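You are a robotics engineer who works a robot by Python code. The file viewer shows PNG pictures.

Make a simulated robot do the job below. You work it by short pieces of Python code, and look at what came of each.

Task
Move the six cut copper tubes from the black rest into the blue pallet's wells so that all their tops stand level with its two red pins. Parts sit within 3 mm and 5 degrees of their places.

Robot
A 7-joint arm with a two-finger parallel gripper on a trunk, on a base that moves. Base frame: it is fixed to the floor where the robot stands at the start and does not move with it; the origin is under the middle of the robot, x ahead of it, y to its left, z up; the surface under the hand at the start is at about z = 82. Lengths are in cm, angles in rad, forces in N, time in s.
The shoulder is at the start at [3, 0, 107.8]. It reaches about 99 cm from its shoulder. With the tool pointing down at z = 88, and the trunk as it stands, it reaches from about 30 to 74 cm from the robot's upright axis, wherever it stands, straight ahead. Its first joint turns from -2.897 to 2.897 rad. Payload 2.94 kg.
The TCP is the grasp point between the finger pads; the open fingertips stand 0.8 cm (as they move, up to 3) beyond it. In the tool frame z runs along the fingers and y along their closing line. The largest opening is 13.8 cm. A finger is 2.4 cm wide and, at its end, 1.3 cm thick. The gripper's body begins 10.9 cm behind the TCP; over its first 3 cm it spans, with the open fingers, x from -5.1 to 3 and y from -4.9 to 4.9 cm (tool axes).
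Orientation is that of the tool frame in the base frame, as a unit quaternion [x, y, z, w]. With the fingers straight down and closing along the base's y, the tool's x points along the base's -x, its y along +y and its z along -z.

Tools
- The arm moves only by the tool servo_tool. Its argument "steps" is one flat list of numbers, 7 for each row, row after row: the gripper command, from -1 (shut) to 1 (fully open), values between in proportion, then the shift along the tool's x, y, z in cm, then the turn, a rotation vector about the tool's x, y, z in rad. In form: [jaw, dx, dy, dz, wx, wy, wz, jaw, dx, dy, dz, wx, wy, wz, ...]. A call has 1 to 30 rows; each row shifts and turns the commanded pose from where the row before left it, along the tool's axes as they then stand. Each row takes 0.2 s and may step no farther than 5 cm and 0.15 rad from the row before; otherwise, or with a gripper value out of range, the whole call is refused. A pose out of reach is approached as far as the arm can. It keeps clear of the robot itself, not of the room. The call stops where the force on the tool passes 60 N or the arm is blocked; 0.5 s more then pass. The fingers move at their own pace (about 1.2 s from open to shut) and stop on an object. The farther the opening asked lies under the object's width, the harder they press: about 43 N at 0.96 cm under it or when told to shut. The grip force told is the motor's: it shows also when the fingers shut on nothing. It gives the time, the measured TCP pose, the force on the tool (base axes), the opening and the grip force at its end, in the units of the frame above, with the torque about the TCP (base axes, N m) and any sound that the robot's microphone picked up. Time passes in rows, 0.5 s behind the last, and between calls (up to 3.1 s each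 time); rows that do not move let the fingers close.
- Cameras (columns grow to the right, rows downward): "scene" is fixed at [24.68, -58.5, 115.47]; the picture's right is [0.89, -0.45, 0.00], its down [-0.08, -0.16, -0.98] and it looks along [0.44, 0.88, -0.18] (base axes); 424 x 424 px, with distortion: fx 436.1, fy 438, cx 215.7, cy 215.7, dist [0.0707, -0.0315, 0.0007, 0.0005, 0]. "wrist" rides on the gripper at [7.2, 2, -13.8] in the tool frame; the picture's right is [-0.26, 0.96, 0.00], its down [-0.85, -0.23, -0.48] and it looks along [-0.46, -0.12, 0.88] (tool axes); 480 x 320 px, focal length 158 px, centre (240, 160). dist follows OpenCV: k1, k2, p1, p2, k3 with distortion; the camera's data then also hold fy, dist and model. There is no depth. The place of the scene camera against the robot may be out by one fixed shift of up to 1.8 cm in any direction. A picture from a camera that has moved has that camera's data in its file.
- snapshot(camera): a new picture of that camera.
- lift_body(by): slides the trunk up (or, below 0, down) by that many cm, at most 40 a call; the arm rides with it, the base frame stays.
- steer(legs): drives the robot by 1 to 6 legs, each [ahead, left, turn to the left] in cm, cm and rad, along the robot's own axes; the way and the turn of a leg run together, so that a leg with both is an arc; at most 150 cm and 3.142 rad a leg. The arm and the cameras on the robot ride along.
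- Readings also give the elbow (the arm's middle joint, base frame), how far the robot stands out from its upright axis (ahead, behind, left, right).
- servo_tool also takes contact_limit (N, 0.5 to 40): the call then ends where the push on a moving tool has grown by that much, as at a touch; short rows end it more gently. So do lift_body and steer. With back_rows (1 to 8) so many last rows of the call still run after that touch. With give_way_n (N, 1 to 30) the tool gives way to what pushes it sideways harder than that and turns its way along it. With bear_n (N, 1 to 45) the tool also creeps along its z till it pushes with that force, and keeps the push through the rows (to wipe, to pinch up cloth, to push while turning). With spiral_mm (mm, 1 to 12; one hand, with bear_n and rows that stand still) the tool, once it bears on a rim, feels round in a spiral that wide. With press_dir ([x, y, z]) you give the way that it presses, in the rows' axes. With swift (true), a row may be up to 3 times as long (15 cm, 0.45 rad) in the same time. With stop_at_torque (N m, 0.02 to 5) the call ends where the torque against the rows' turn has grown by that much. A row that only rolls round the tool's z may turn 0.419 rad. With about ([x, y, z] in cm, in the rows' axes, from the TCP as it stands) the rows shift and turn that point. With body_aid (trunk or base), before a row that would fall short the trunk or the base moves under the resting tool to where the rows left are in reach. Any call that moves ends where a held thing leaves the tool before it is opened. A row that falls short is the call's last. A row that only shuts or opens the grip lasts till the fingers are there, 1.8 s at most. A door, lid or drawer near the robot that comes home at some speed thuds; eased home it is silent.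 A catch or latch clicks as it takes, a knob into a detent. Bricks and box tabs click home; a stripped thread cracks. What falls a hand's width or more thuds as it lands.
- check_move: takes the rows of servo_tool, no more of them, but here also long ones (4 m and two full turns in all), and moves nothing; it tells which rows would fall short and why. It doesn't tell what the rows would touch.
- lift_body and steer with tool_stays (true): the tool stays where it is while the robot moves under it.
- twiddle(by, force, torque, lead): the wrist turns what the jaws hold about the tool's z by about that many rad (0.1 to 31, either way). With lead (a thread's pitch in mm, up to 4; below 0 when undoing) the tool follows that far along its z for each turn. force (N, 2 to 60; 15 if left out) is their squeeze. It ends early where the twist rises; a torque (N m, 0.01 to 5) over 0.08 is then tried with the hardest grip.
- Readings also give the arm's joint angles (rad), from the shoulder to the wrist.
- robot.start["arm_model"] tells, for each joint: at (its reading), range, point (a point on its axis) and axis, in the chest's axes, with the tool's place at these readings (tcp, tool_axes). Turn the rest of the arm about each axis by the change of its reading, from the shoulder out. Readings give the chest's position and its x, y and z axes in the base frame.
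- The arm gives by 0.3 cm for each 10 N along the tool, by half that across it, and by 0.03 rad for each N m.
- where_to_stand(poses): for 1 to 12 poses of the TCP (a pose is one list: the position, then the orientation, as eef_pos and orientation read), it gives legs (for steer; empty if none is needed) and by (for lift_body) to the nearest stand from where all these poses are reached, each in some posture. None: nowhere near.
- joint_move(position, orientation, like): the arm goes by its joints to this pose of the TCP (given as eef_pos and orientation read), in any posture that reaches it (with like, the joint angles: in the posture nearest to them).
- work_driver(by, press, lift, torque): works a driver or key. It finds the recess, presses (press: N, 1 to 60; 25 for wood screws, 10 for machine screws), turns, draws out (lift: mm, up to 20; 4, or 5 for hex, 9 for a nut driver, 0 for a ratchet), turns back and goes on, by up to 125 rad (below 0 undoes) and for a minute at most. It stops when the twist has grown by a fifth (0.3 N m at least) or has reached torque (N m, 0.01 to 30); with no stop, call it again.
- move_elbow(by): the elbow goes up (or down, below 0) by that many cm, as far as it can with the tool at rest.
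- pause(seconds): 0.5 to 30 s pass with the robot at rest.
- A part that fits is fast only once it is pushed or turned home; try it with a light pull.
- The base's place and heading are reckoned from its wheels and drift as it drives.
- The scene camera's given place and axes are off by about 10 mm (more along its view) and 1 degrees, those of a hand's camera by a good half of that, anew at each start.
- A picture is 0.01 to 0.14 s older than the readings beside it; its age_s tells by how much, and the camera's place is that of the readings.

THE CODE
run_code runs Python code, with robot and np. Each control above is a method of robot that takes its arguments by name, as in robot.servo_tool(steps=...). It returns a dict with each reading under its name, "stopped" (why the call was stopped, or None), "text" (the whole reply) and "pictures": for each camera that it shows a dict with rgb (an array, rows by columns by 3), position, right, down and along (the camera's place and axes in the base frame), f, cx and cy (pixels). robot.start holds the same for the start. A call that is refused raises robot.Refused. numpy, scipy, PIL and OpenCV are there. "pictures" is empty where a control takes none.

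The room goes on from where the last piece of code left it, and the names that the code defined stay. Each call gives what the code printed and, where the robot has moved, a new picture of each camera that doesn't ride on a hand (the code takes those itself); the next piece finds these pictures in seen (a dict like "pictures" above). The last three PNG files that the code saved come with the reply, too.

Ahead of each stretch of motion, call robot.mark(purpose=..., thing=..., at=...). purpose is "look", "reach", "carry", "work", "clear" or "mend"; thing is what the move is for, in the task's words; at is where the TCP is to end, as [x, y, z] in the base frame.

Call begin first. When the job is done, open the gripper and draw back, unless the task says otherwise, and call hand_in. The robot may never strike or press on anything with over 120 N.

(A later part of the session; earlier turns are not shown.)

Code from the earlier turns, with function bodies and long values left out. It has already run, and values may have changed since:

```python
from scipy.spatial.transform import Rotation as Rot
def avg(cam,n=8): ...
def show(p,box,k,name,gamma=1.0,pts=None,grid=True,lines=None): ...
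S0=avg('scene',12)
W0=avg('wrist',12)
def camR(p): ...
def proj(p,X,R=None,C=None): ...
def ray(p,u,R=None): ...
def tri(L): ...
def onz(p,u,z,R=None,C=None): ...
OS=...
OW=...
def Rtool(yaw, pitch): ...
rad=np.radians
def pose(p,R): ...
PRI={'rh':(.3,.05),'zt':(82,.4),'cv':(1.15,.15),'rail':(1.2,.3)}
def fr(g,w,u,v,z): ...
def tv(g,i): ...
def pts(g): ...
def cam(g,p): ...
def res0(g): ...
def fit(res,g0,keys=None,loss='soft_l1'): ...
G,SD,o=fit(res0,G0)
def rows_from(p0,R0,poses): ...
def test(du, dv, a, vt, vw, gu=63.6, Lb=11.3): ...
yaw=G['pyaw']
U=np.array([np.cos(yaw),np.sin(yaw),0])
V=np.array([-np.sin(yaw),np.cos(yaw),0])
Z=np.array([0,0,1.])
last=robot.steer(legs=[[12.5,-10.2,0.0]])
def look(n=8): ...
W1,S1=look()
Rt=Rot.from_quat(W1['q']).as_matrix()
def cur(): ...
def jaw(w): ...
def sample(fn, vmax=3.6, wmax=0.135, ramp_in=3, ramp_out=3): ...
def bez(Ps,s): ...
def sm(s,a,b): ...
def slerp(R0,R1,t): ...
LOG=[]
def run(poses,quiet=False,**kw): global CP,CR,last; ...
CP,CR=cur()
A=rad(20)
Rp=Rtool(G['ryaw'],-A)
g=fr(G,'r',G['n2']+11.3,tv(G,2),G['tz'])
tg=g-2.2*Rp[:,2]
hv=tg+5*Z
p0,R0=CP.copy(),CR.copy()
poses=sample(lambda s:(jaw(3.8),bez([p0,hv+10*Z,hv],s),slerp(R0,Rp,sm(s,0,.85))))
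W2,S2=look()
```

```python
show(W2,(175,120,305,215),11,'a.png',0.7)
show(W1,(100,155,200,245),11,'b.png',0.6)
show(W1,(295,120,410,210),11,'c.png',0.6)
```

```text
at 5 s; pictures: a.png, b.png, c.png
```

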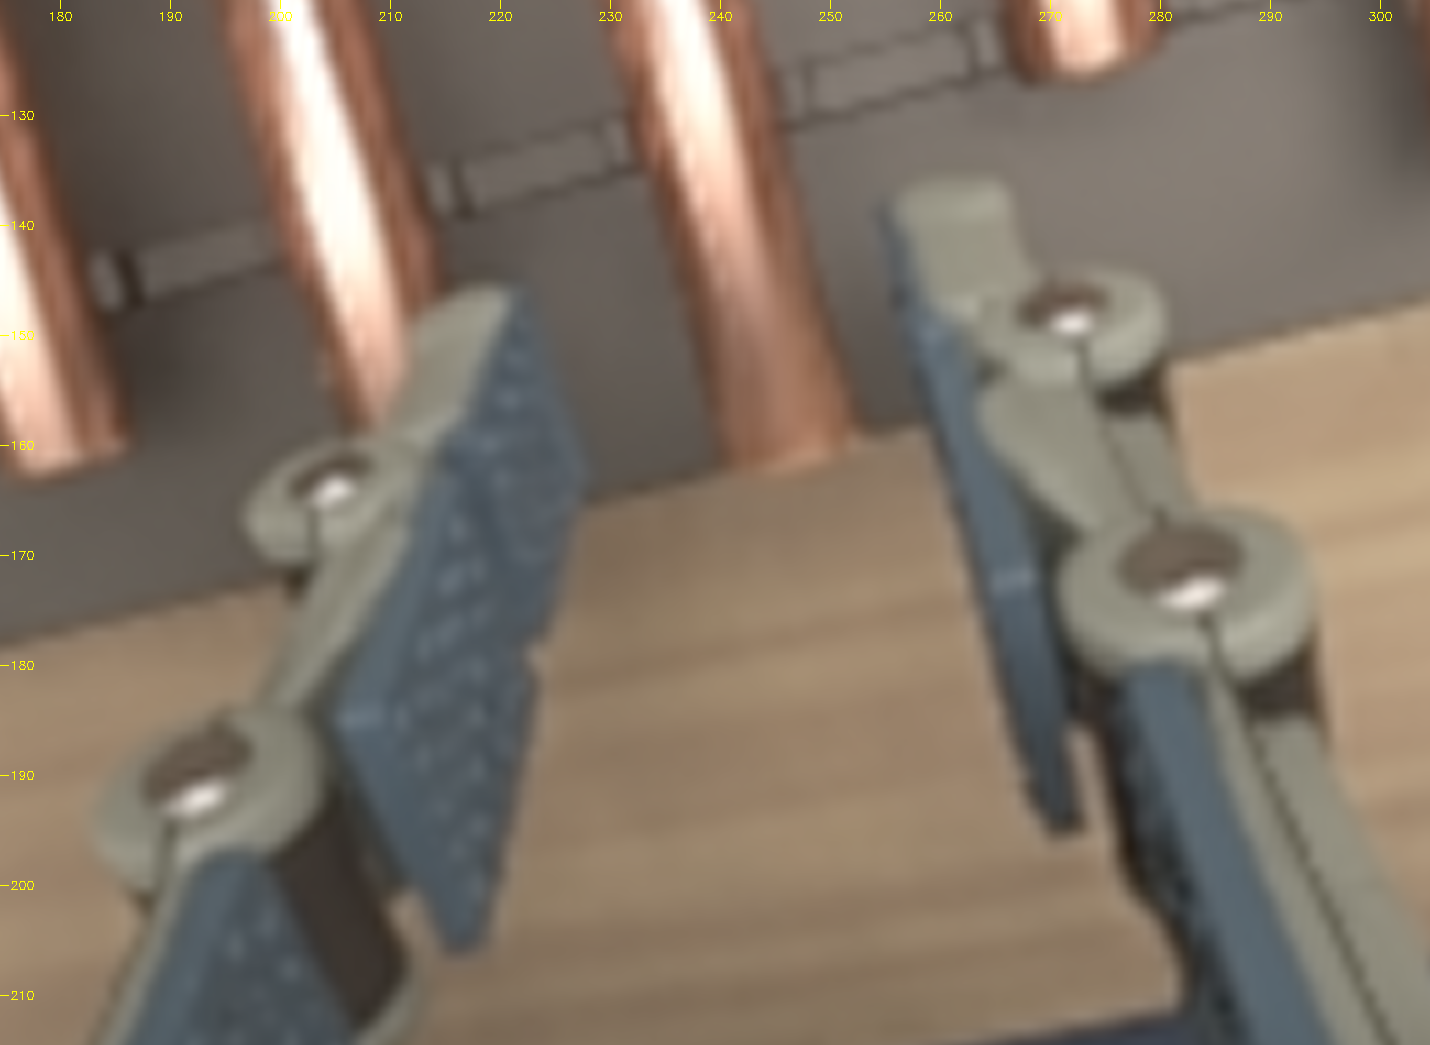

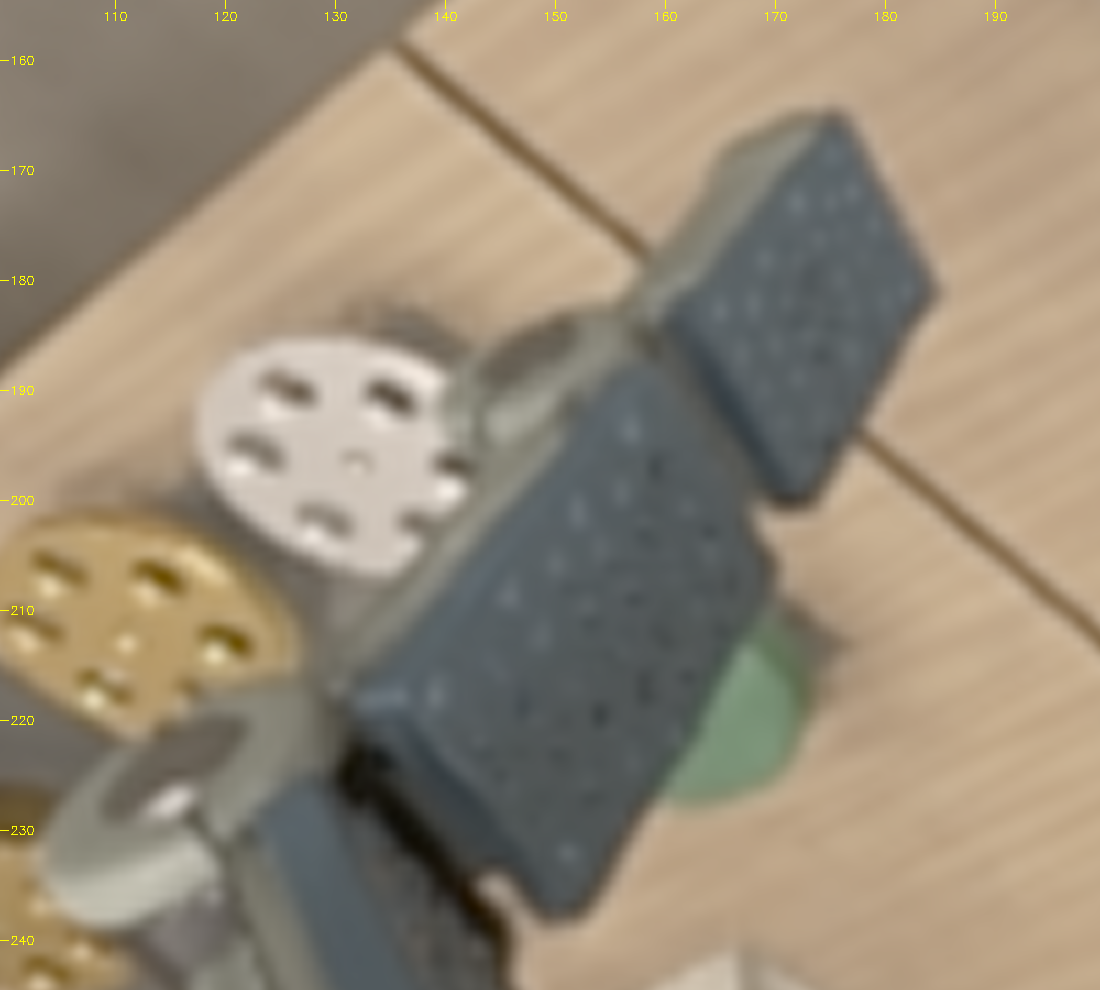

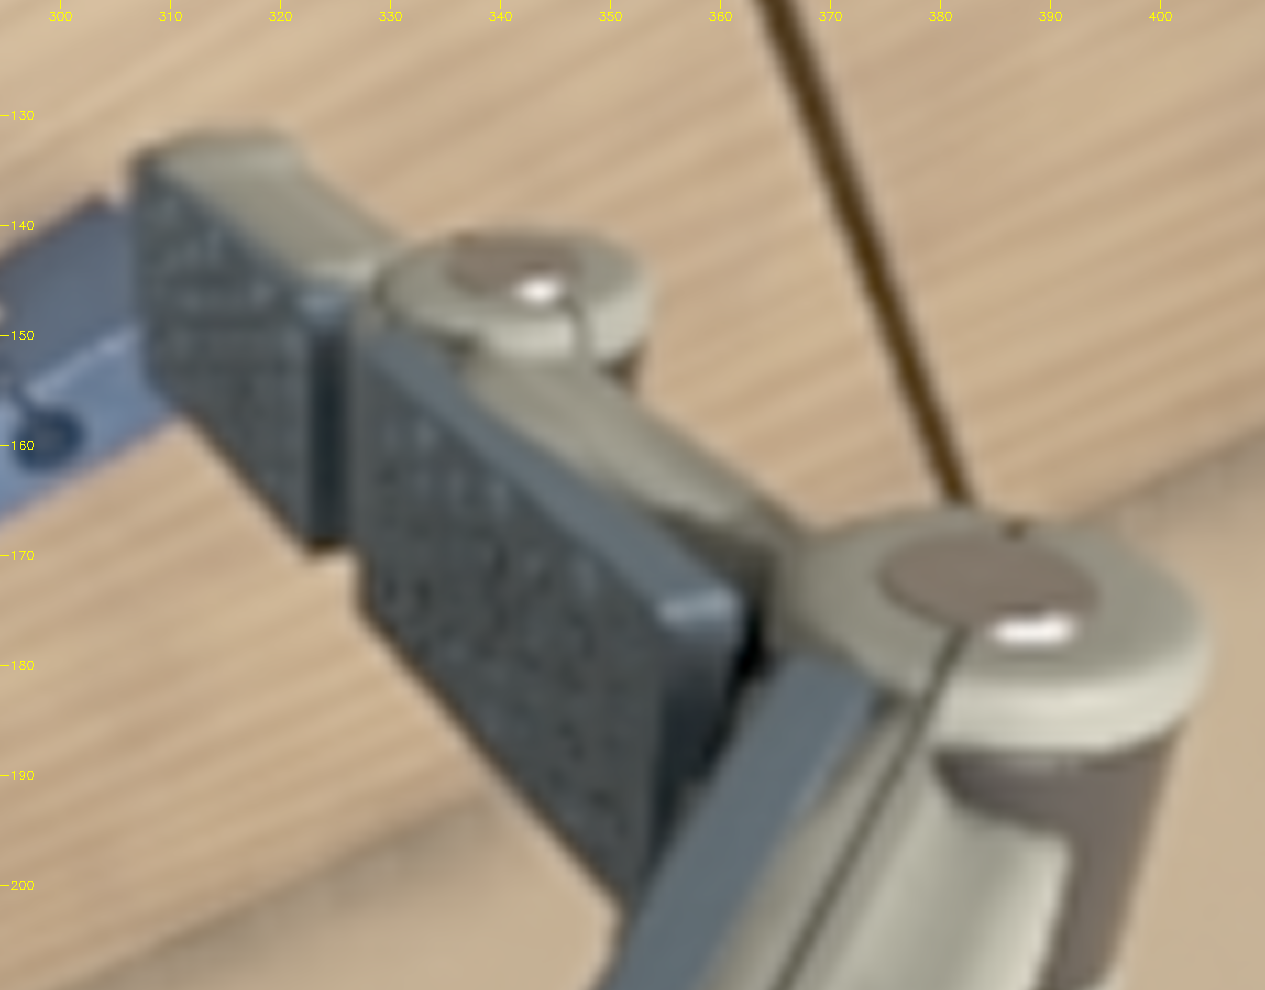

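```python
from scipy.spatial import ConvexHull
def pk(d,k,o): return {n:(np.array(u,float)/k+np.array(o)-.5) for n,u in d.items()}
HC=np.array([7.2,2.0,-13.83])
_M=np.mean([Rot.from_quat(w['q']).as_matrix().T@camR(w) for w in (W0,W1,W2)],0);_u,_,_v=np.linalg.svd(_M);HR=_u@_v
def meanpose(w):
    R1=Rot.from_quat(w['q']).as_matrix();R2=camR(w)@HR.T;R=slerp(R1,R2,.5)
    return (w['eef']+w['position']-R@HC)/2,R
for w in (W0,W1,W2): print(w['eef'],w['position']-camR(w)@HR.T@HC)
VIEWS=[]
def addview(w,ow,os_,sil=None,ssil=None,tip='tipn',drift=False,held=None):
    n=len(VIEWS);p,R=meanpose(w)
    VIEWS.append(dict(w=w,p=p,R=R,ow=ow,os=os_,sil=sil or {},ssil=ssil or {},tip=tip,gw=w.get('gw',13.81),held=held))
    for k in 'xyz': G['v%d%s'%(n,k)]=0.;PRI['v%d%s'%(n,k)]=(0,.4 if drift and k!='z' else .08)
    for k in 'abc': G['v%d%s'%(n,k)]=0.;PRI['v%d%s'%(n,k)]=(0,.006 if drift and k=='c' else .0025)
def vpose(g,n):
    v=VIEWS[n];return v['p']+[g['v%d%s'%(n,k)] for k in 'xyz'],Rot.from_rotvec([g['v%d%s'%(n,k)] for k in 'abc']).as_matrix()@v['R']
def wcam(g,p,R):
    return R@HR@Rot.from_rotvec([g['w_a'],g['w_b'],g['w_c']]).as_matrix(),p+R@(HC+[g['w_x'],g['w_y'],g['w_z']])
def wintr(g): return dict(f=g['wf'],cx=239.5,cy=159.5)
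def fpts(g,gw,tip):
    o={}
    for s,n in ((1,'P'),(-1,'M')):
        o['T+'+n]=[g['fw'],s*gw/2,tip];o['T-'+n]=[-g['fw'],s*gw/2,tip]
        o['K1'+n]=[g['kx'],s*(gw/2+g['ky1']),tip-g['k1']];o['K2'+n]=[g['kx'],s*(gw/2+g['ky2']),tip-g['k2']]
    return o
def hulldist(u,q):
    h=ConvexHull(u);return (np.asarray(q)@h.equations[:,:2].T+h.equations[:,2]).max(1)
TH=np.linspace(0,2*np.pi,48,endpoint=False)
def cyl(a,b,r):
    d=(b-a)/np.linalg.norm(b-a);e=np.cross(d,[.3,.9,.1]);e/=np.linalg.norm(e);f=np.cross(d,e)
    c=r*(np.outer(np.cos(TH),e)+np.outer(np.sin(TH),f));return np.r_[a+c,b+c]
_pts=pts
def pts2(g):
    p=_pts(g)
    for i in range(6):
        v=(2.5-i)*g['pitch']
        p['da%d'%i]=fr(g,'r',g['ra'],v+g['cv'],g['ch']);p['db%d'%i]=fr(g,'r',g['rb'],v+g['cv'],g['ch']);p['s%d'%i]=fr(g,'p',-g['hw'],v,g['H'])
    for j,s in enumerate((1,-1)):
        p['rs%d'%j]=fr(g,'r',0,s*g['rsv'],g['rh']+.1);p['pinb%d'%j]=fr(g,'p',0,s*g['pinv'],g['H'])
    return p
G.update(wf=158.3,fw=1.15,kx=1.4,ky1=1.2,ky2=1.2,k1=4,k2=8,tipo=.8,tipn=2.9,rsv=14,tr=.9,w_x=0.,w_y=0.,w_z=0.)
PRI.update(wf=(158.3,.8),fw=(1.17,.05),tipo=(.8,.08),pitch=(5,.03));G.pop('rail',None);PRI.pop('rail',None)
OS0=dict(OS);OS0.update({'T+P':(69.2,113.2),'T-P':(82.8,113.4),'T+M':(84.3,109.3)})
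addview(W0,{k:v for k,v in OW.items() if k[0] not in 'nf'},OS0,tip='tipo',drift=True,
  ssil={0:[(201.3,283.5),(197,278.8)],1:[(211.5,292),(207,287.5)],2:[(244.2,292.5),(239,287.5)],3:[(262.8,299),(258,294.2)],4:[(281,309),(276,303)],5:[(304.4,318),(298.7,311.7)]})
ow=pk(dict(rc0=(801,15),rc1=(1011,355),rc2=(151,525),rc3=(388,777),rs0=(899,204),w0=(1163,719),w1=(1037,792),w2=(916,860),w3=(802,924),w4=(694,985),w5=(592,1044),m0=(1101,626),m2=(879,785),m3=(768,815),m4=(659,902),m5=(573,920),pt1=(462,1075)),9,(170,80));ow['pin1']=(224.5,212.8)
ow.update(pk({'T+M':(843,113),'T-M':(939,290),'K1M':(528,358),'K2M':(176,767)},11,(100,155)));ow.update(pk({'T+P':(130,160),'T-P':(146,385),'K1P':(513,267),'K2P':(988,585)},11,(295,120)))
addview(W1,ow,pk({'T+P':(482,1007),'T-P':(599,1008),'T+M':(753,963)},9,(100,0)),tip='tipo')
ow=pk(dict(rc0=(1270,62),rc1=(1386,691),rc3=(243,969),rs0=(1308,392),ca0=(1137,215),ca1=(901,297),ca2=(678,365),cb0=(1201,517),cb1=(973,580),cb2=(757,640),da1=(1018,258),da2=(790,328),da3=(576,395),da4=(373,457),da5=(183,517),db2=(857,610),db3=(652,665),db4=(453,717),db5=(265,768)),6.5,(115,35))
ow.update(pk(dict(pin0=(1381,608),w0=(776,350),m0=(653,157),m2=(271,262),m3=(98,241),pt0=(1053,224),pb0=(803,68),pinb0=(1007,318),s0=(764,274),s2=(279,350),s3=(60,388)),5.6,(215,185)));ow.update(pt1=(122.8,269.8),pb1=(156.2,235.2))
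FW38=pk({'T+M':(522,290),'T-M':(590,478),'K1M':(331,474),'K2M':(198,768),'T+P':(878,205),'K1P':(1064,306),'K2P':(1182,563)},11,(175,120));ow.update(FW38)
sil=pk({0:[(1139,115),(1205,54),(1272,250),(1335,615),(1243,630),(1290,647)],1:[(896,185),(950,139),(985,175),(1076,562),(988,584),(1030,600)],2:[(669,255),(715,216),(754,245),(891,808),(815,818),(855,830)],3:[(453,327),(495,291),(542,315),(597,790),(645,700)],4:[(250,392),(290,361),(335,382),(462,804),(386,820),(425,830)],5:[(56,455),(95,427),(145,445),(269,812),(194,840),(225,848)]},6.5,(115,35))
addview(W2,ow,pk({'K1P':(364,526),'K2P':(404,346),'T+P':(385,715),'T-P':(447,722),'K1M':(606,577),'K2M':(653,389)},9,(180,190)),sil=sil)
def res1(g,verbose=False):
    p=pts2(g);r=[];Rs,Cs=cam(g,S0);wi=wintr(g)
    for n,v in enumerate(VIEWS):
        tp,tR=vpose(g,n);Rw,Cw=wcam(g,tp,tR)
        q={**p,**{k:tp+tR@x for k,x in fpts(g,v['gw'],g[v['tip']]).items()}}
        for im,O,R,C,SI in ((wi,v['ow'],Rw,Cw,v['sil']),(S0,v['os'],Rs,Cs,v['ssil'])):
            ks=[k for k in O if k in q]
            if ks:
                e=proj(im,[q[k] for k in ks],R,C)-np.array([O[k] for k in ks])
                sd=np.array([.7 if k[0]=='T' or k[:2] in('pt','pb') else .35 for k in ks])
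                r+=list((e/sd[:,None]).ravel())
                if verbose: print(n,'rms',np.sqrt((e**2).mean()).round(2),{k:x.round(1).tolist() for k,x in zip(ks,e) if abs(x).max()>.8})
            for i,u in SI.items():
                e=hulldist(proj(im,cyl(p['n%d'%i],p['f%d'%i],g['tr']),R,C),u);r+=list(e/.4)
    r+=[(g[k]-m)/s for k,(m,s) in PRI.items()]
    return np.array(r)
G,SD,o=fit(res1,G);res1(G,True)
def pr(): print('  '.join('%s=%.3f(%.3f)'%(k,G[k],SD[k]) for k in G if k in SD))
pr()
tp,tR=vpose(G,2);print(tp,CP)
```

```text
[ 40.23  22.4  119.53] [ 40.06  22.43 119.56]
[ 53.06  11.93 119.58] [ 53.11  11.96 119.64]
[64.69 11.41 91.72] [64.44 11.44 91.76]
0 rms 0.3 {'pt0': [-1.5, 0.0]}
0 rms 0.24 {}
1 rms 0.29 {'m4': [0.9, -0.6]}
1 rms 0.44 {}
2 rms 0.32 {'ca1': [0.6, -0.9], 'pt1': [-1.0, 0.2]}
2 rms 0.33 {}
px=77.506(0.108)  py=13.777(0.089)  pyaw=0.376(0.003)  zt=82.080(0.145)  H=7.883(0.064)  pitch=4.998(0.017)  pinv=16.808(0.064)  pinh=5.862(0.036)  hw=1.768(0.036)  hl=17.899(0.079)  rx=60.276(0.084)  ry=6.947(0.079)  ryaw=0.375(0.003)  rw=6.937(0.037)  rl=14.985(0.058)  rh=0.279(0.049)  tz=2.291(0.061)  tr=0.894(0.014)  ra=-4.145(0.038)  rb=2.036(0.036)  ch=2.069(0.060)  cv=1.218(0.018)  d0=4.793(0.063)  n0=-6.274(0.057)  L0=11.398(0.078)  tv0=0.013(0.030)  d1=7.170(0.090)  n1=-6.277(0.058)  L1=9.070(0.080)  tv1=-0.009(0.029)  d2=3.180(0.061)  n2=-6.296(0.068)  L2=12.999(0.093)  tv2=-0.011(0.030)  d3=5.600(0.064)  n3=-6.276(0.067)  L3=12.104(0.138)  tv3=0.018(0.035)  d4=3.960(0.074)  n4=-6.263(0.068)  L4=10.610(0.092)  tv4=-0.007(0.030)  d5=6.345(0.078)  n5=-6.254(0.066)  L5=9.851(0.084)  tv5=-0.004(0.032)  s_x=0.568(0.235)  s_y=0.886(0.195)  s_z=0.177(0.276)  s_a=-0.002(0.002)  s_b=-0.005(0.003)  s_c=0.019(0.002)  w_x=0.617(0.069)  w_y=0.160(0.039)  w_z=-0.155(0.111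)  w_a=-0.005(0.002)  w_b=-0.010(0.002)  w_c=-0.012(0.002)  wf=157.731(0.488)  fw=1.165(0.027)  kx=1.314(0.052)  ky1=1.375(0.027)  ky2=1.476(0.025)  k1=3.644(0.076)  k2=7.614(0.070)  tipo=0.804(0.077)  tipn=2.916(0.083)  rsv=14.464(0.067)  v0x=0.083(0.121)  v0y=-0.118(0.154)  v0z=0.010(0.066)  v0a=0.000(0.002)  v0b=-0.001(0.002)  v0c=-0.000(0.003)  v1x=-0.018(0.070)  v1y=0.004(0.070)  v1z=-0.015(0.066)  v1a=-0.001(0.002)  v1b=-0.000(0.002)  v1c=-0.000(0.002)  v2x=0.012(0.070)  v2y=0.001(0.070)  v2z=0.005(0.069)  v2a=-0.001(0.002)  v2b=0.002(0.002)  v2c=-0.000(0.002)
[64.58 11.42 91.74] [64.46 11.5  91.58]
at 5 s; pictures: none, as the robot has not moved
```

```python
def axes():
    global yaw,U,V
    yaw=(G['pyaw']+G['ryaw'])/2;U=np.array([np.cos(yaw),np.sin(yaw),0]);V=np.array([-np.sin(yaw),np.cos(yaw),0])
axes()
LG={0:10.2,1:6.1,2:11.2,3:10.5,4:10.15,5:6.3};WELL={0:3,1:2,2:1,3:5,4:0,5:4}
DZ=2.05
def grasp(i):
    R=Rtool(yaw,-A);return fr(G,'r',G['n%d'%i]+LG[i],tv(G,i),G['tz'])-DZ*R[:,2],R
fl=lambda x:[round(float(a),2) for a in x]
CP,CR=vpose(G,2)
tg,Rp=grasp(2);p0,R0=CP.copy(),CR.copy();print(tg-p0)
poses=sample(lambda s:(jaw(3.8),bez([p0,tg+2.5*Z,tg+1.5*Z,tg],s),slerp(R0,Rp,sm(s,0,.6))),vmax=1.5,ramp_in=1,ramp_out=2)
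robot.mark(purpose='reach',thing='longest copper tube',at=fl(tg))
run(poses)
if last['stopped'] is None and np.linalg.norm(last['force'])<4:
    run([(-1,tg,Rp)])
W3,S3=look()
show(W3,(0,0,480,320),3,'a.png',0.8)
show(S3,(180,220,300,340),9,'b.png',0.6)
```

```text
[-0.01 -0.1  -5.45]
rows 6 t 6.3 stopped None pos [64.65 11.47 86.12] err [ 0.07  0.15 -0.18] rot err [ 4. -5.  1.] F [0.5, 0.0, -0.1] M [0.05, -0.01, -0.01] w 3.76 0.0 
  q [-0.134, 0.983, 0.525, 1.19, -0.384, 1.419, 0.272] elbow [46.54, -4.46, 125.58] chest [12.88, -10.29, 107.83]
   {"joints allow a turn about the tool's z of": [3.316, -3.665]}
rows 1 t 7.1 stopped None pos [64.65 11.49 86.13] err [ 0.07  0.17 -0.17] rot err [ 4. -5.  1.] F [0.7, 0.6, -0.5] M [-0.03, 0.01, 0.03] w 1.91 42.7 
  q [-0.134, 0.983, 0.525, 1.189, -0.384, 1.419, 0.272] elbow [46.54, -4.46, 125.58] chest [12.88, -10.28, 107.83]
   {'mean force': [0.32, -0.05, 0.08], "joints allow a turn about the tool's z of": [3.316, -3.665]}
at 7 s; pictures: scene, a.png, b.png
```

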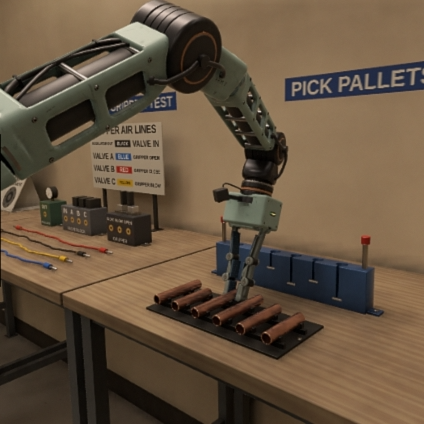

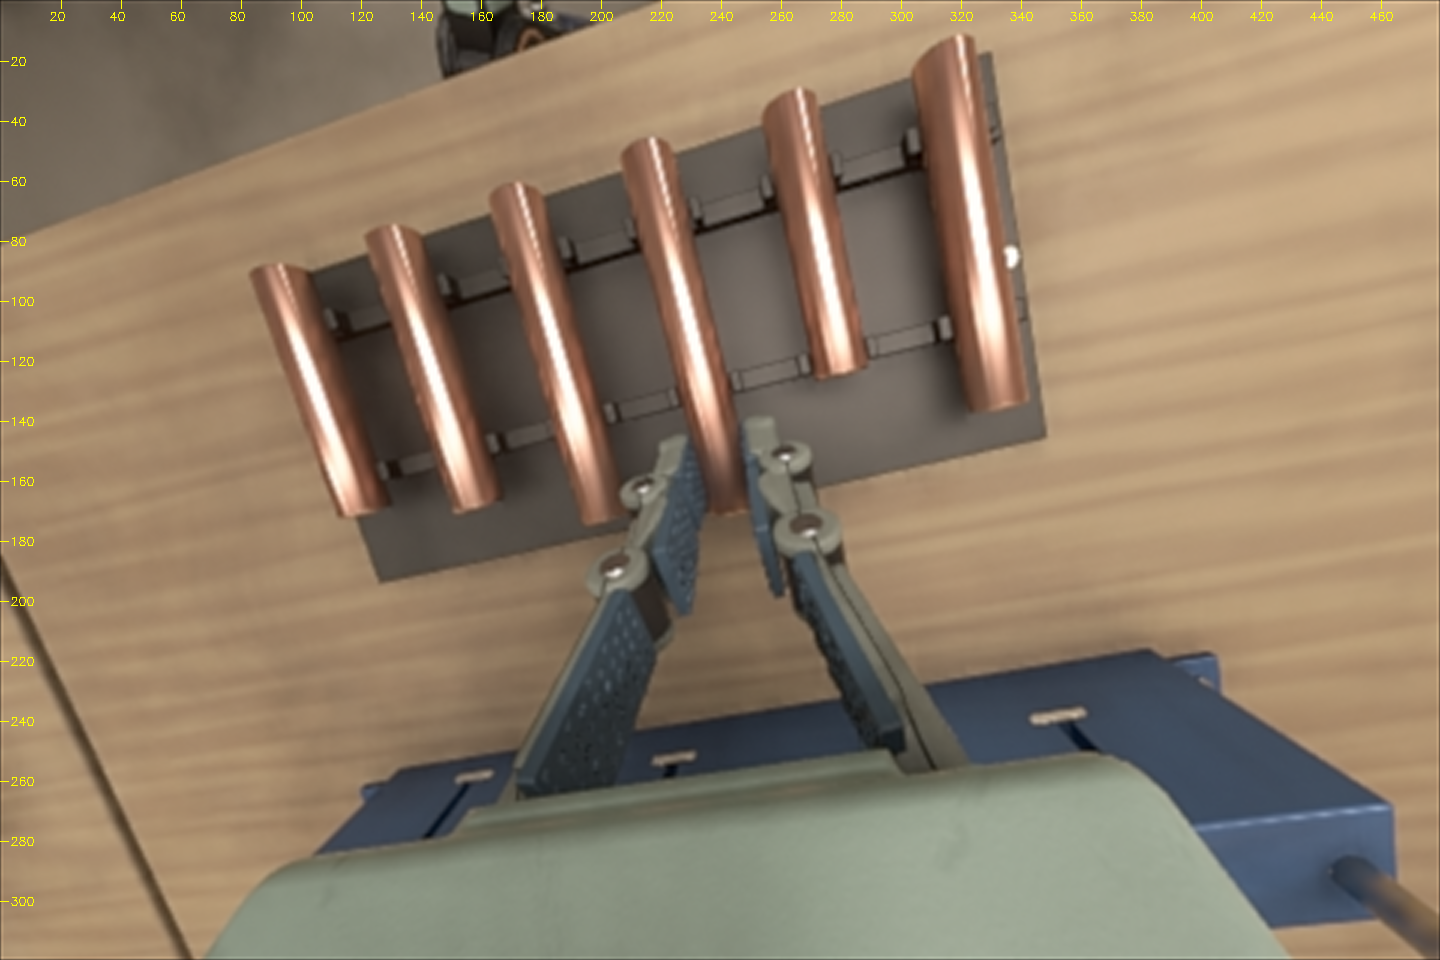

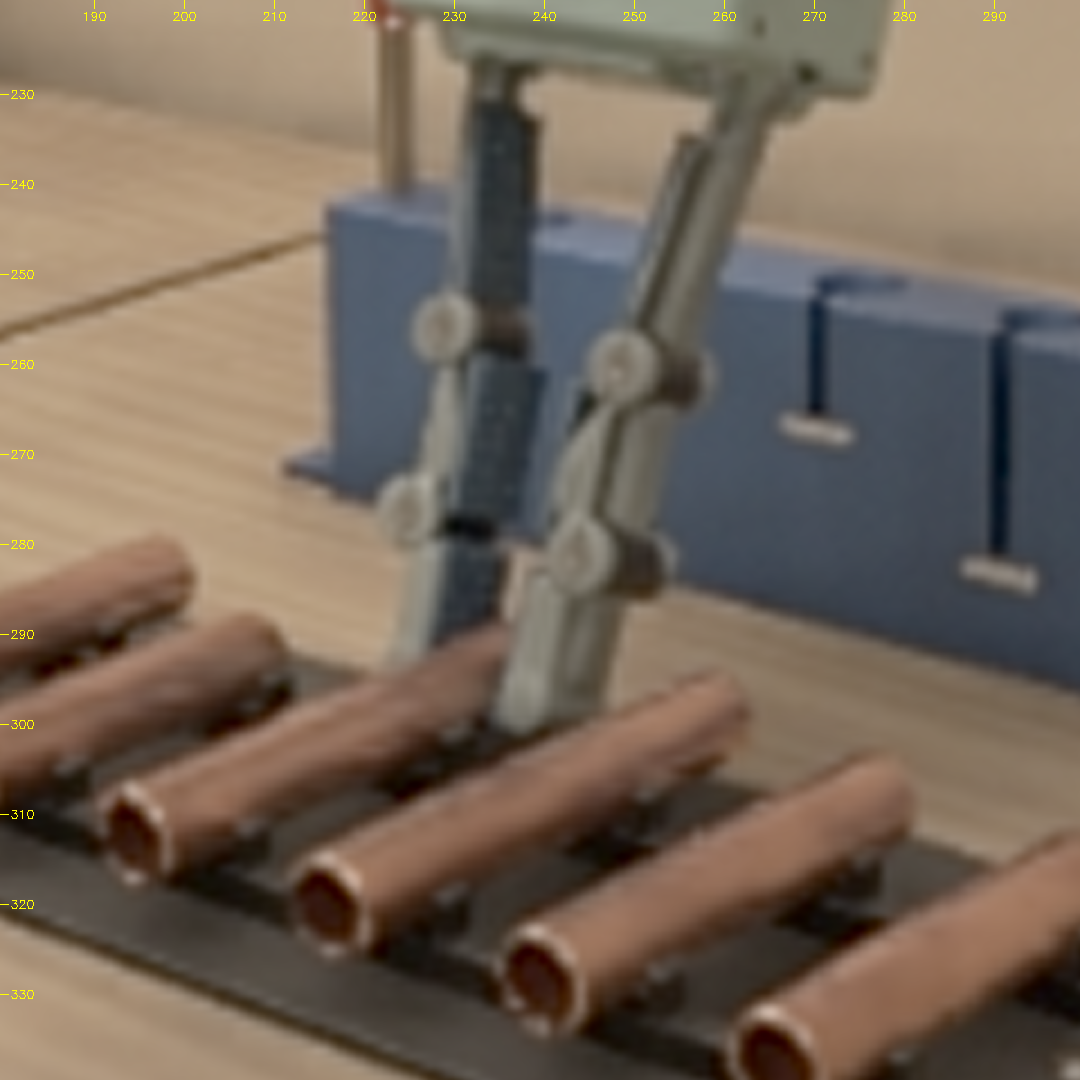

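```python
from scipy.ndimage import map_coordinates,gaussian_filter
def edges(img,u,step=4,rng=2.5,mask=None,thr=.035):
    # copper outline points near the predicted outline u
    I=img['rgb'].astype(float)
    h=ConvexHull(u);vs=u[h.vertices];vs=np.r_[vs,vs[:1]];L=np.r_[0,np.cumsum(np.linalg.norm(np.diff(vs,axis=0),axis=1))];out=[]
    t=np.arange(-rng-1,rng+1.01,.1)
    for s in np.arange(0,L[-1],step):
        j=min(np.searchsorted(L,s,'right')-1,len(vs)-2);d=(vs[j+1]-vs[j])/(L[j+1]-L[j]);q=vs[j]+d*(s-L[j]);n=np.array([d[1],-d[0]])
        if mask is not None and not mask(q): continue
        if q.min()<4 or q[0]>I.shape[1]-5 or q[1]>I.shape[0]-5: continue
        xy=q+np.outer(t,n);c=np.stack([map_coordinates(I[...,k],xy.T[::-1],order=1) for k in range(3)],1)
        red=(c[:,0]-c[:,1])/(c[:,0]+c[:,1]+10)
        a,b=red[:len(t)//2].max(),red[-12:].mean()
        if a-b<thr: continue
        ia=red[:len(t)//2].argmax();ci,co=c[ia],c[-12:].mean(0)
        al=(c-co)@(ci-co)/((ci-co)@(ci-co))
        k=[m for m in range(ia,len(t)-1) if al[m]>=.5>al[m+1]]
        if not k: continue
        m=k[0];out.append(q+n*(t[m]+.1*(al[m]-.5)/(al[m]-al[m+1])))
    return np.array(out)
ow=pk(dict(rc0=(991,52),rc1=(1047,436),rc3=(380,583),m0=(1058,716),m3=(674,759),m5=(474,777),pb0=(1150,648),pt0=(1393,804),pinb0=(1350,872),K1M=(641,486),K2M=(615,566),K1P=(785,452),K2P=(809,524)),3,(0,0))
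addview(W3,ow,pk({'K1P':(406,511),'K2P':(440,327),'K1M':(579,555),'K2M':(619,365)},9,(180,220)),tip='tipc');G['tipc']=2.9
G,SD,o=fit(res1,G)
p=pts2(G);Rw,Cw=wcam(G,*vpose(G,3))
for i in range(6):
    VIEWS[3]['sil'][i]=edges(W3,proj(wintr(G),cyl(p['n%d'%i],p['f%d'%i],G['tr']),Rw,Cw),step=6,mask=lambda q:not(q[1]>137 and 203<q[0]<270 and not(236<q[0]<246 and q[1]>167)))
G,SD,o=fit(res1,G);res1(G,True);pr()
p=pts2(G);Rw,Cw=wcam(G,*vpose(G,3))
def outline(u): h=ConvexHull(u);return u[np.r_[h.vertices,h.vertices[0]]]
show(W3,(75,0,355,200),5,'a.png',0.7,pts=np.concatenate(list(VIEWS[3]['sil'].values())),lines=[outline(proj(wintr(G),cyl(p['n%d'%i],p['f%d'%i],G['tr']),Rw,Cw)) for i in range(6)])
axes();tp,tR=vpose(G,3);print(tp,CP,Rot.from_matrix(tR@CR.T).as_rotvec()*1000)
print('tube in tool',tR.T@(p['n2']-tp),tR.T@(p['f2']-tp))
```

```text
0 rms 0.31 {'pt0': [-1.5, -0.0], 'pt2': [0.8, -0.2]}
0 rms 0.23 {}
1 rms 0.3 {'m4': [0.9, -0.6]}
1 rms 0.47 {}
2 rms 0.31 {'ca1': [0.6, -0.9], 'pt1': [-0.9, 0.0]}
2 rms 0.34 {}
3 rms 0.3 {'pt0': [0.6, 0.9]}
3 rms 0.22 {}
px=77.502(0.090)  py=13.790(0.071)  pyaw=0.376(0.003)  zt=82.045(0.130)  H=7.860(0.053)  pitch=5.001(0.016)  pinv=16.791(0.056)  pinh=5.871(0.033)  hw=1.791(0.034)  hl=17.871(0.066)  rx=60.258(0.068)  ry=6.962(0.062)  ryaw=0.376(0.002)  rw=6.939(0.030)  rl=14.988(0.052)  rh=0.284(0.045)  tz=2.313(0.053)  tr=0.879(0.005)  ra=-4.144(0.033)  rb=2.038(0.033)  ch=2.083(0.054)  cv=1.221(0.018)  d0=4.794(0.046)  n0=-6.217(0.035)  L0=11.327(0.049)  tv0=0.012(0.023)  d1=7.158(0.089)  n1=-6.217(0.035)  L1=8.961(0.045)  tv1=0.017(0.020)  d2=3.163(0.060)  n2=-6.212(0.041)  L2=12.799(0.059)  tv2=0.003(0.019)  d3=5.572(0.053)  n3=-6.249(0.045)  L3=12.168(0.069)  tv3=-0.001(0.019)  d4=3.949(0.073)  n4=-6.249(0.043)  L4=10.582(0.058)  tv4=-0.024(0.021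)  d5=6.328(0.056)  n5=-6.229(0.047)  L5=9.770(0.059)  tv5=-0.029(0.028)  s_x=0.648(0.210)  s_y=0.817(0.178)  s_z=0.206(0.245)  s_a=-0.004(0.002)  s_b=-0.006(0.002)  s_c=0.020(0.001)  w_x=0.595(0.064)  w_y=0.149(0.033)  w_z=-0.182(0.108)  w_a=-0.002(0.002)  w_b=-0.009(0.002)  w_c=-0.012(0.002)  wf=157.847(0.455)  fw=1.164(0.027)  kx=1.303(0.050)  ky1=1.382(0.020)  ky2=1.476(0.020)  k1=3.644(0.071)  k2=7.625(0.067)  tipo=0.809(0.077)  tipn=2.924(0.083)  rsv=14.463(0.063)  v0x=0.112(0.115)  v0y=-0.128(0.148)  v0z=0.021(0.067)  v0a=-0.000(0.002)  v0b=-0.001(0.002)  v0c=0.000(0.003)  v1x=0.002(0.066)  v1y=-0.001(0.068)  v1z=-0.014(0.066)  v1a=-0.001(0.002)  v1b=-0.001(0.002)  v1c=-0.000(0.002)  v2x=0.013(0.054)  v2y=0.025(0.056)  v2z=-0.028(0.054)  v2a=-0.002(0.002)  v2b=0.002(0.002)  v2c=-0.000(0.002)  v3x=-0.023(0.055)  v3y=-0.018(0.056)  v3z=0.022(0.059)  v3a=0.000(0.002)  v3b=0.001(0.002)  v3c=-0.000(0.002)  tipc=2.813(0.082)
[64.54 11.4  86.23] [64.58 11.32 86.3 ] [ 3.71 -2.54  2.39]
tube in tool [10.5  -0.03  5.76] [-1.55 -0.06  1.43]
at 7 s; pictures: a.png
```

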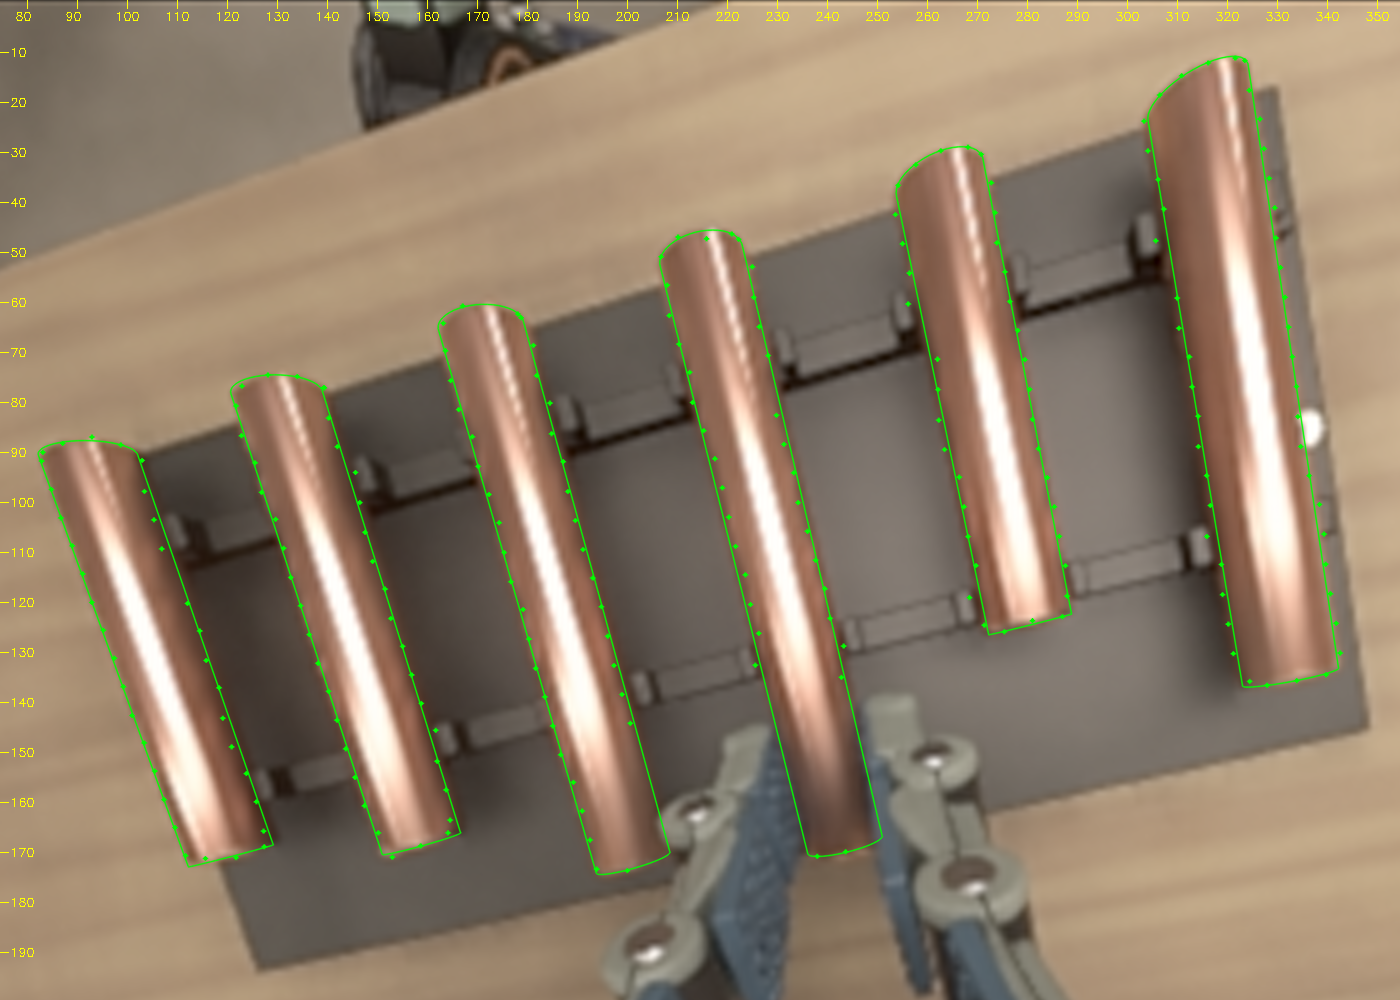

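```python
PLACED=[];ONREST=[0,1,3,4,5]
def boxpts(x0,x1,y0,y1,z0,z1,n=5): return np.array([[x,y,z] for x in np.linspace(x0,x1,n) for y in np.linspace(y0,y1,n) for z in np.linspace(z0,z1,n)])
BODY=np.r_[boxpts(-5.1,3,-4.9,4.9,-18,-10.9,9),boxpts(5.5,9.7,0,4,-18,-13.4),boxpts(-4.5,4.5,-4.5,4.5,-32,-18)]
def fingers(w): return np.r_[boxpts(-1.2,1.2,w/2,w/2+1.3,0,2.9),boxpts(-1.2,1.2,-w/2,-w/2-1.3,0,2.9),boxpts(-1.4,1.4,w/2,w/2+2.3,-10,0),boxpts(-1.4,1.4,-w/2,-w/2-2.3,-10,0)]
def dcyl(X,a,b,r):
    L=np.linalg.norm(b-a);d=(b-a)/L;t=(X-a)@d;rr=np.linalg.norm(X-a-np.outer(t,d),axis=1)-r;e=np.abs(t-L/2)-L/2
    return np.hypot(np.maximum(rr,0),np.maximum(e,0))+np.minimum(np.maximum(rr,e),0)
def clear(X,skip=()):
    p=pts2(G);c=fr(G,'p',0,0,G['H']/2);q=np.abs((X-c)@np.array([U,V,Z]).T)-[G['hw'],G['hl'],G['H']/2]
    d={'pallet':(np.linalg.norm(np.maximum(q,0),axis=1)+np.minimum(q.max(1),0)).min(),'plate':X[:,2].min()-G['zt']-.3}
    for j in (0,1): d['pin%d'%j]=dcyl(X,p['pinb%d'%j],p['pin%d'%j],.75).min()
    for i in ONREST: d['t%d'%i]=dcyl(X,p['n%d'%i],p['f%d'%i],.9).min()
    for j in PLACED: d['w%d'%j]=dcyl(X,p['w%d'%j],p['w%d'%j]+5.9*Z,.9).min()
    k=min([k for k in d if k not in skip],key=d.get);return '%s %.1f'%(k,d[k])
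def report(poses,held=None,w=None):
    for j,p,R in poses:
        ww=w or max((j+1)*6.9,1.8)
        s='u %.1f v %.1f z %.1f pitch %.0f | body %s | fing %s'%(p@U,(p-fr(G,'p',0,0,0))@V,p[2],np.degrees(np.arctan2(R[:,2]@U,-R[2,2])),clear(p+BODY@R.T),clear(p+fingers(ww)@R.T))
        if held is not None:
            a,b=held;X=np.concatenate([cyl(a+(b-a)*t,b,.9)[:48:4] for t in np.linspace(0,.99,14)]);s+=' | tube '+clear(p+X@R.T)
        print(s)
def upright(held):
    # tool orientation that stands the held tube upright
    R=Rtool(yaw,np.pi/2-A);d=R@(held[1]-held[0]);d/=np.linalg.norm(d)
    return Rot.from_rotvec(np.cross(d,Z)).as_matrix()@R
def carry(i,held,gap=.8,off=np.zeros(3)):
    p0,R0=CP.copy(),CR.copy();R1=upright(held);B1=pts2(G)['w%d'%WELL[i]]+gap*Z+off;p1=B1-R1@held[0]
    def fn(s):
        R=slerp(R0,R1,np.clip((s-.1)/.78,0,1)*.5+.5*sm(s,.1,.88))
        u=p0@U+(p1-p0)@U*sm(s,.1,.95);v=p0@V+(p1-p0)@V*sm(s,.13,.75)
        z=bez([[p0[2]],[p0[2]+9],[p1[2]-1],[p1[2]+5.5],[p1[2]]],s)[0]
        return -1,u*U+v*V+z*Z,R
    return sample(fn,vmax=3,wmax=.125)
held=(tR.T@(p['n2']-tp),tR.T@(p['f2']-tp))
CP,CR=tp,tR
poses=carry(2,held);report(poses,held)
print(robot.check_move(steps=rows_from(CP,CR,poses+[(-1,poses[-1][1]-8*Z,poses[-1][2])]))['text'])
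```

```text
u 64.2 v 2.5 z 86.9 pitch -20 | body pallet 6.2 | fing plate 1.5 | tube plate 1.8
u 64.2 v 2.5 z 88.4 pitch -20 | body pallet 7.5 | fing t3 2.1 | tube plate 3.3
u 64.3 v 2.5 z 90.5 pitch -18 | body pallet 9.8 | fing t3 3.3 | tube t3 4.6
u 64.7 v 2.7 z 93.0 pitch -11 | body pin0 12.0 | fing t3 5.5 | tube t1 5.2
u 65.4 v 3.2 z 94.9 pitch -4 | body pin0 13.7 | fing t3 7.6 | tube t1 5.4
u 66.1 v 3.7 z 96.5 pitch 2 | body pin0 15.2 | fing pallet 8.7 | tube t1 5.3
u 67.0 v 4.3 z 97.8 pitch 9 | body pin0 16.6 | fing pallet 8.5 | tube t1 5.2
u 67.9 v 4.9 z 99.0 pitch 16 | body pin0 17.9 | fing pallet 8.7 | tube t1 5.1
u 68.8 v 5.5 z 100.1 pitch 23 | body pin0 18.9 | fing pallet 9.1 | tube t1 5.2
u 69.7 v 6.0 z 101.1 pitch 30 | body pin0 19.7 | fing pallet 9.7 | tube t1 5.9
u 70.6 v 6.5 z 102.0 pitch 37 | body pin0 20.1 | fing pin0 9.4 | tube t1 7.3
u 71.6 v 7.0 z 102.9 pitch 43 | body pin0 19.9 | fing pin0 9.1 | tube pallet 6.4
u 72.5 v 7.3 z 103.6 pitch 50 | body pin0 19.4 | fing pin0 8.7 | tube pallet 4.6
u 73.4 v 7.5 z 104.1 pitch 57 | body t1 18.0 | fing pin0 8.7 | tube pallet 2.8
u 74.3 v 7.6 z 104.4 pitch 64 | body t1 16.3 | fing pin0 8.9 | tube pallet 2.5
u 75.0 v 7.6 z 104.3 pitch 69 | body t1 14.7 | fing pin0 9.0 | tube pallet 2.5
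u 75.3 v 7.6 z 103.3 pitch 70 | body t1 13.4 | fing pin0 8.3 | tube pallet 1.5
u 75.3 v 7.6 z 102.5 pitch 70 | body t1 12.7 | fing pin0 7.8 | tube pallet 0.8
every row is in reach
at 7 s; pictures: scene
```

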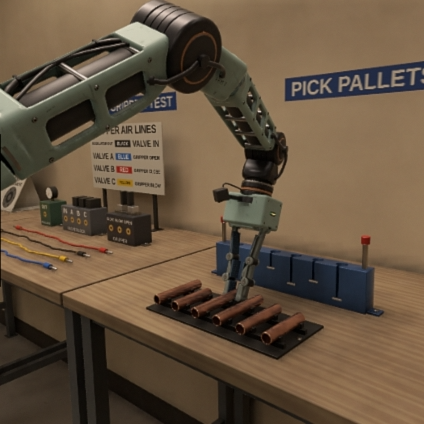

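```python
robot.mark(purpose='carry',thing='longest copper tube to the deepest well',at=fl(poses[-1][1]-(.8+G['d1'])*Z))
run(poses)
W4,S4=look()
show(W4,(0,0,480,320),3,'a.png',0.8)
show(W4,(170,10,270,90),14,'b.png',0.7)
show(S4,(205,155,315,265),11,'c.png',0.6)
```

```text
rows 18 t 12.4 stopped None pos [ 73.    20.18 102.35] err [ 0.01  0.05 -0.18] rot err [-1.  5.  1.] F [-0.5, 0.0, -0.5] M [0.01, 0.03, 0.0] w 1.91 43.1 
  q [-1.258, 0.567, -0.817, 2.155, -0.012, -0.618, 0.435] elbow [24.76, 9.11, 136.88] chest [12.88, -10.28, 107.86]
   {"joints allow a turn about the tool's z of": [5.236, -5.411]}
at 12 s; pictures: scene, a.png, b.png, c.png
```

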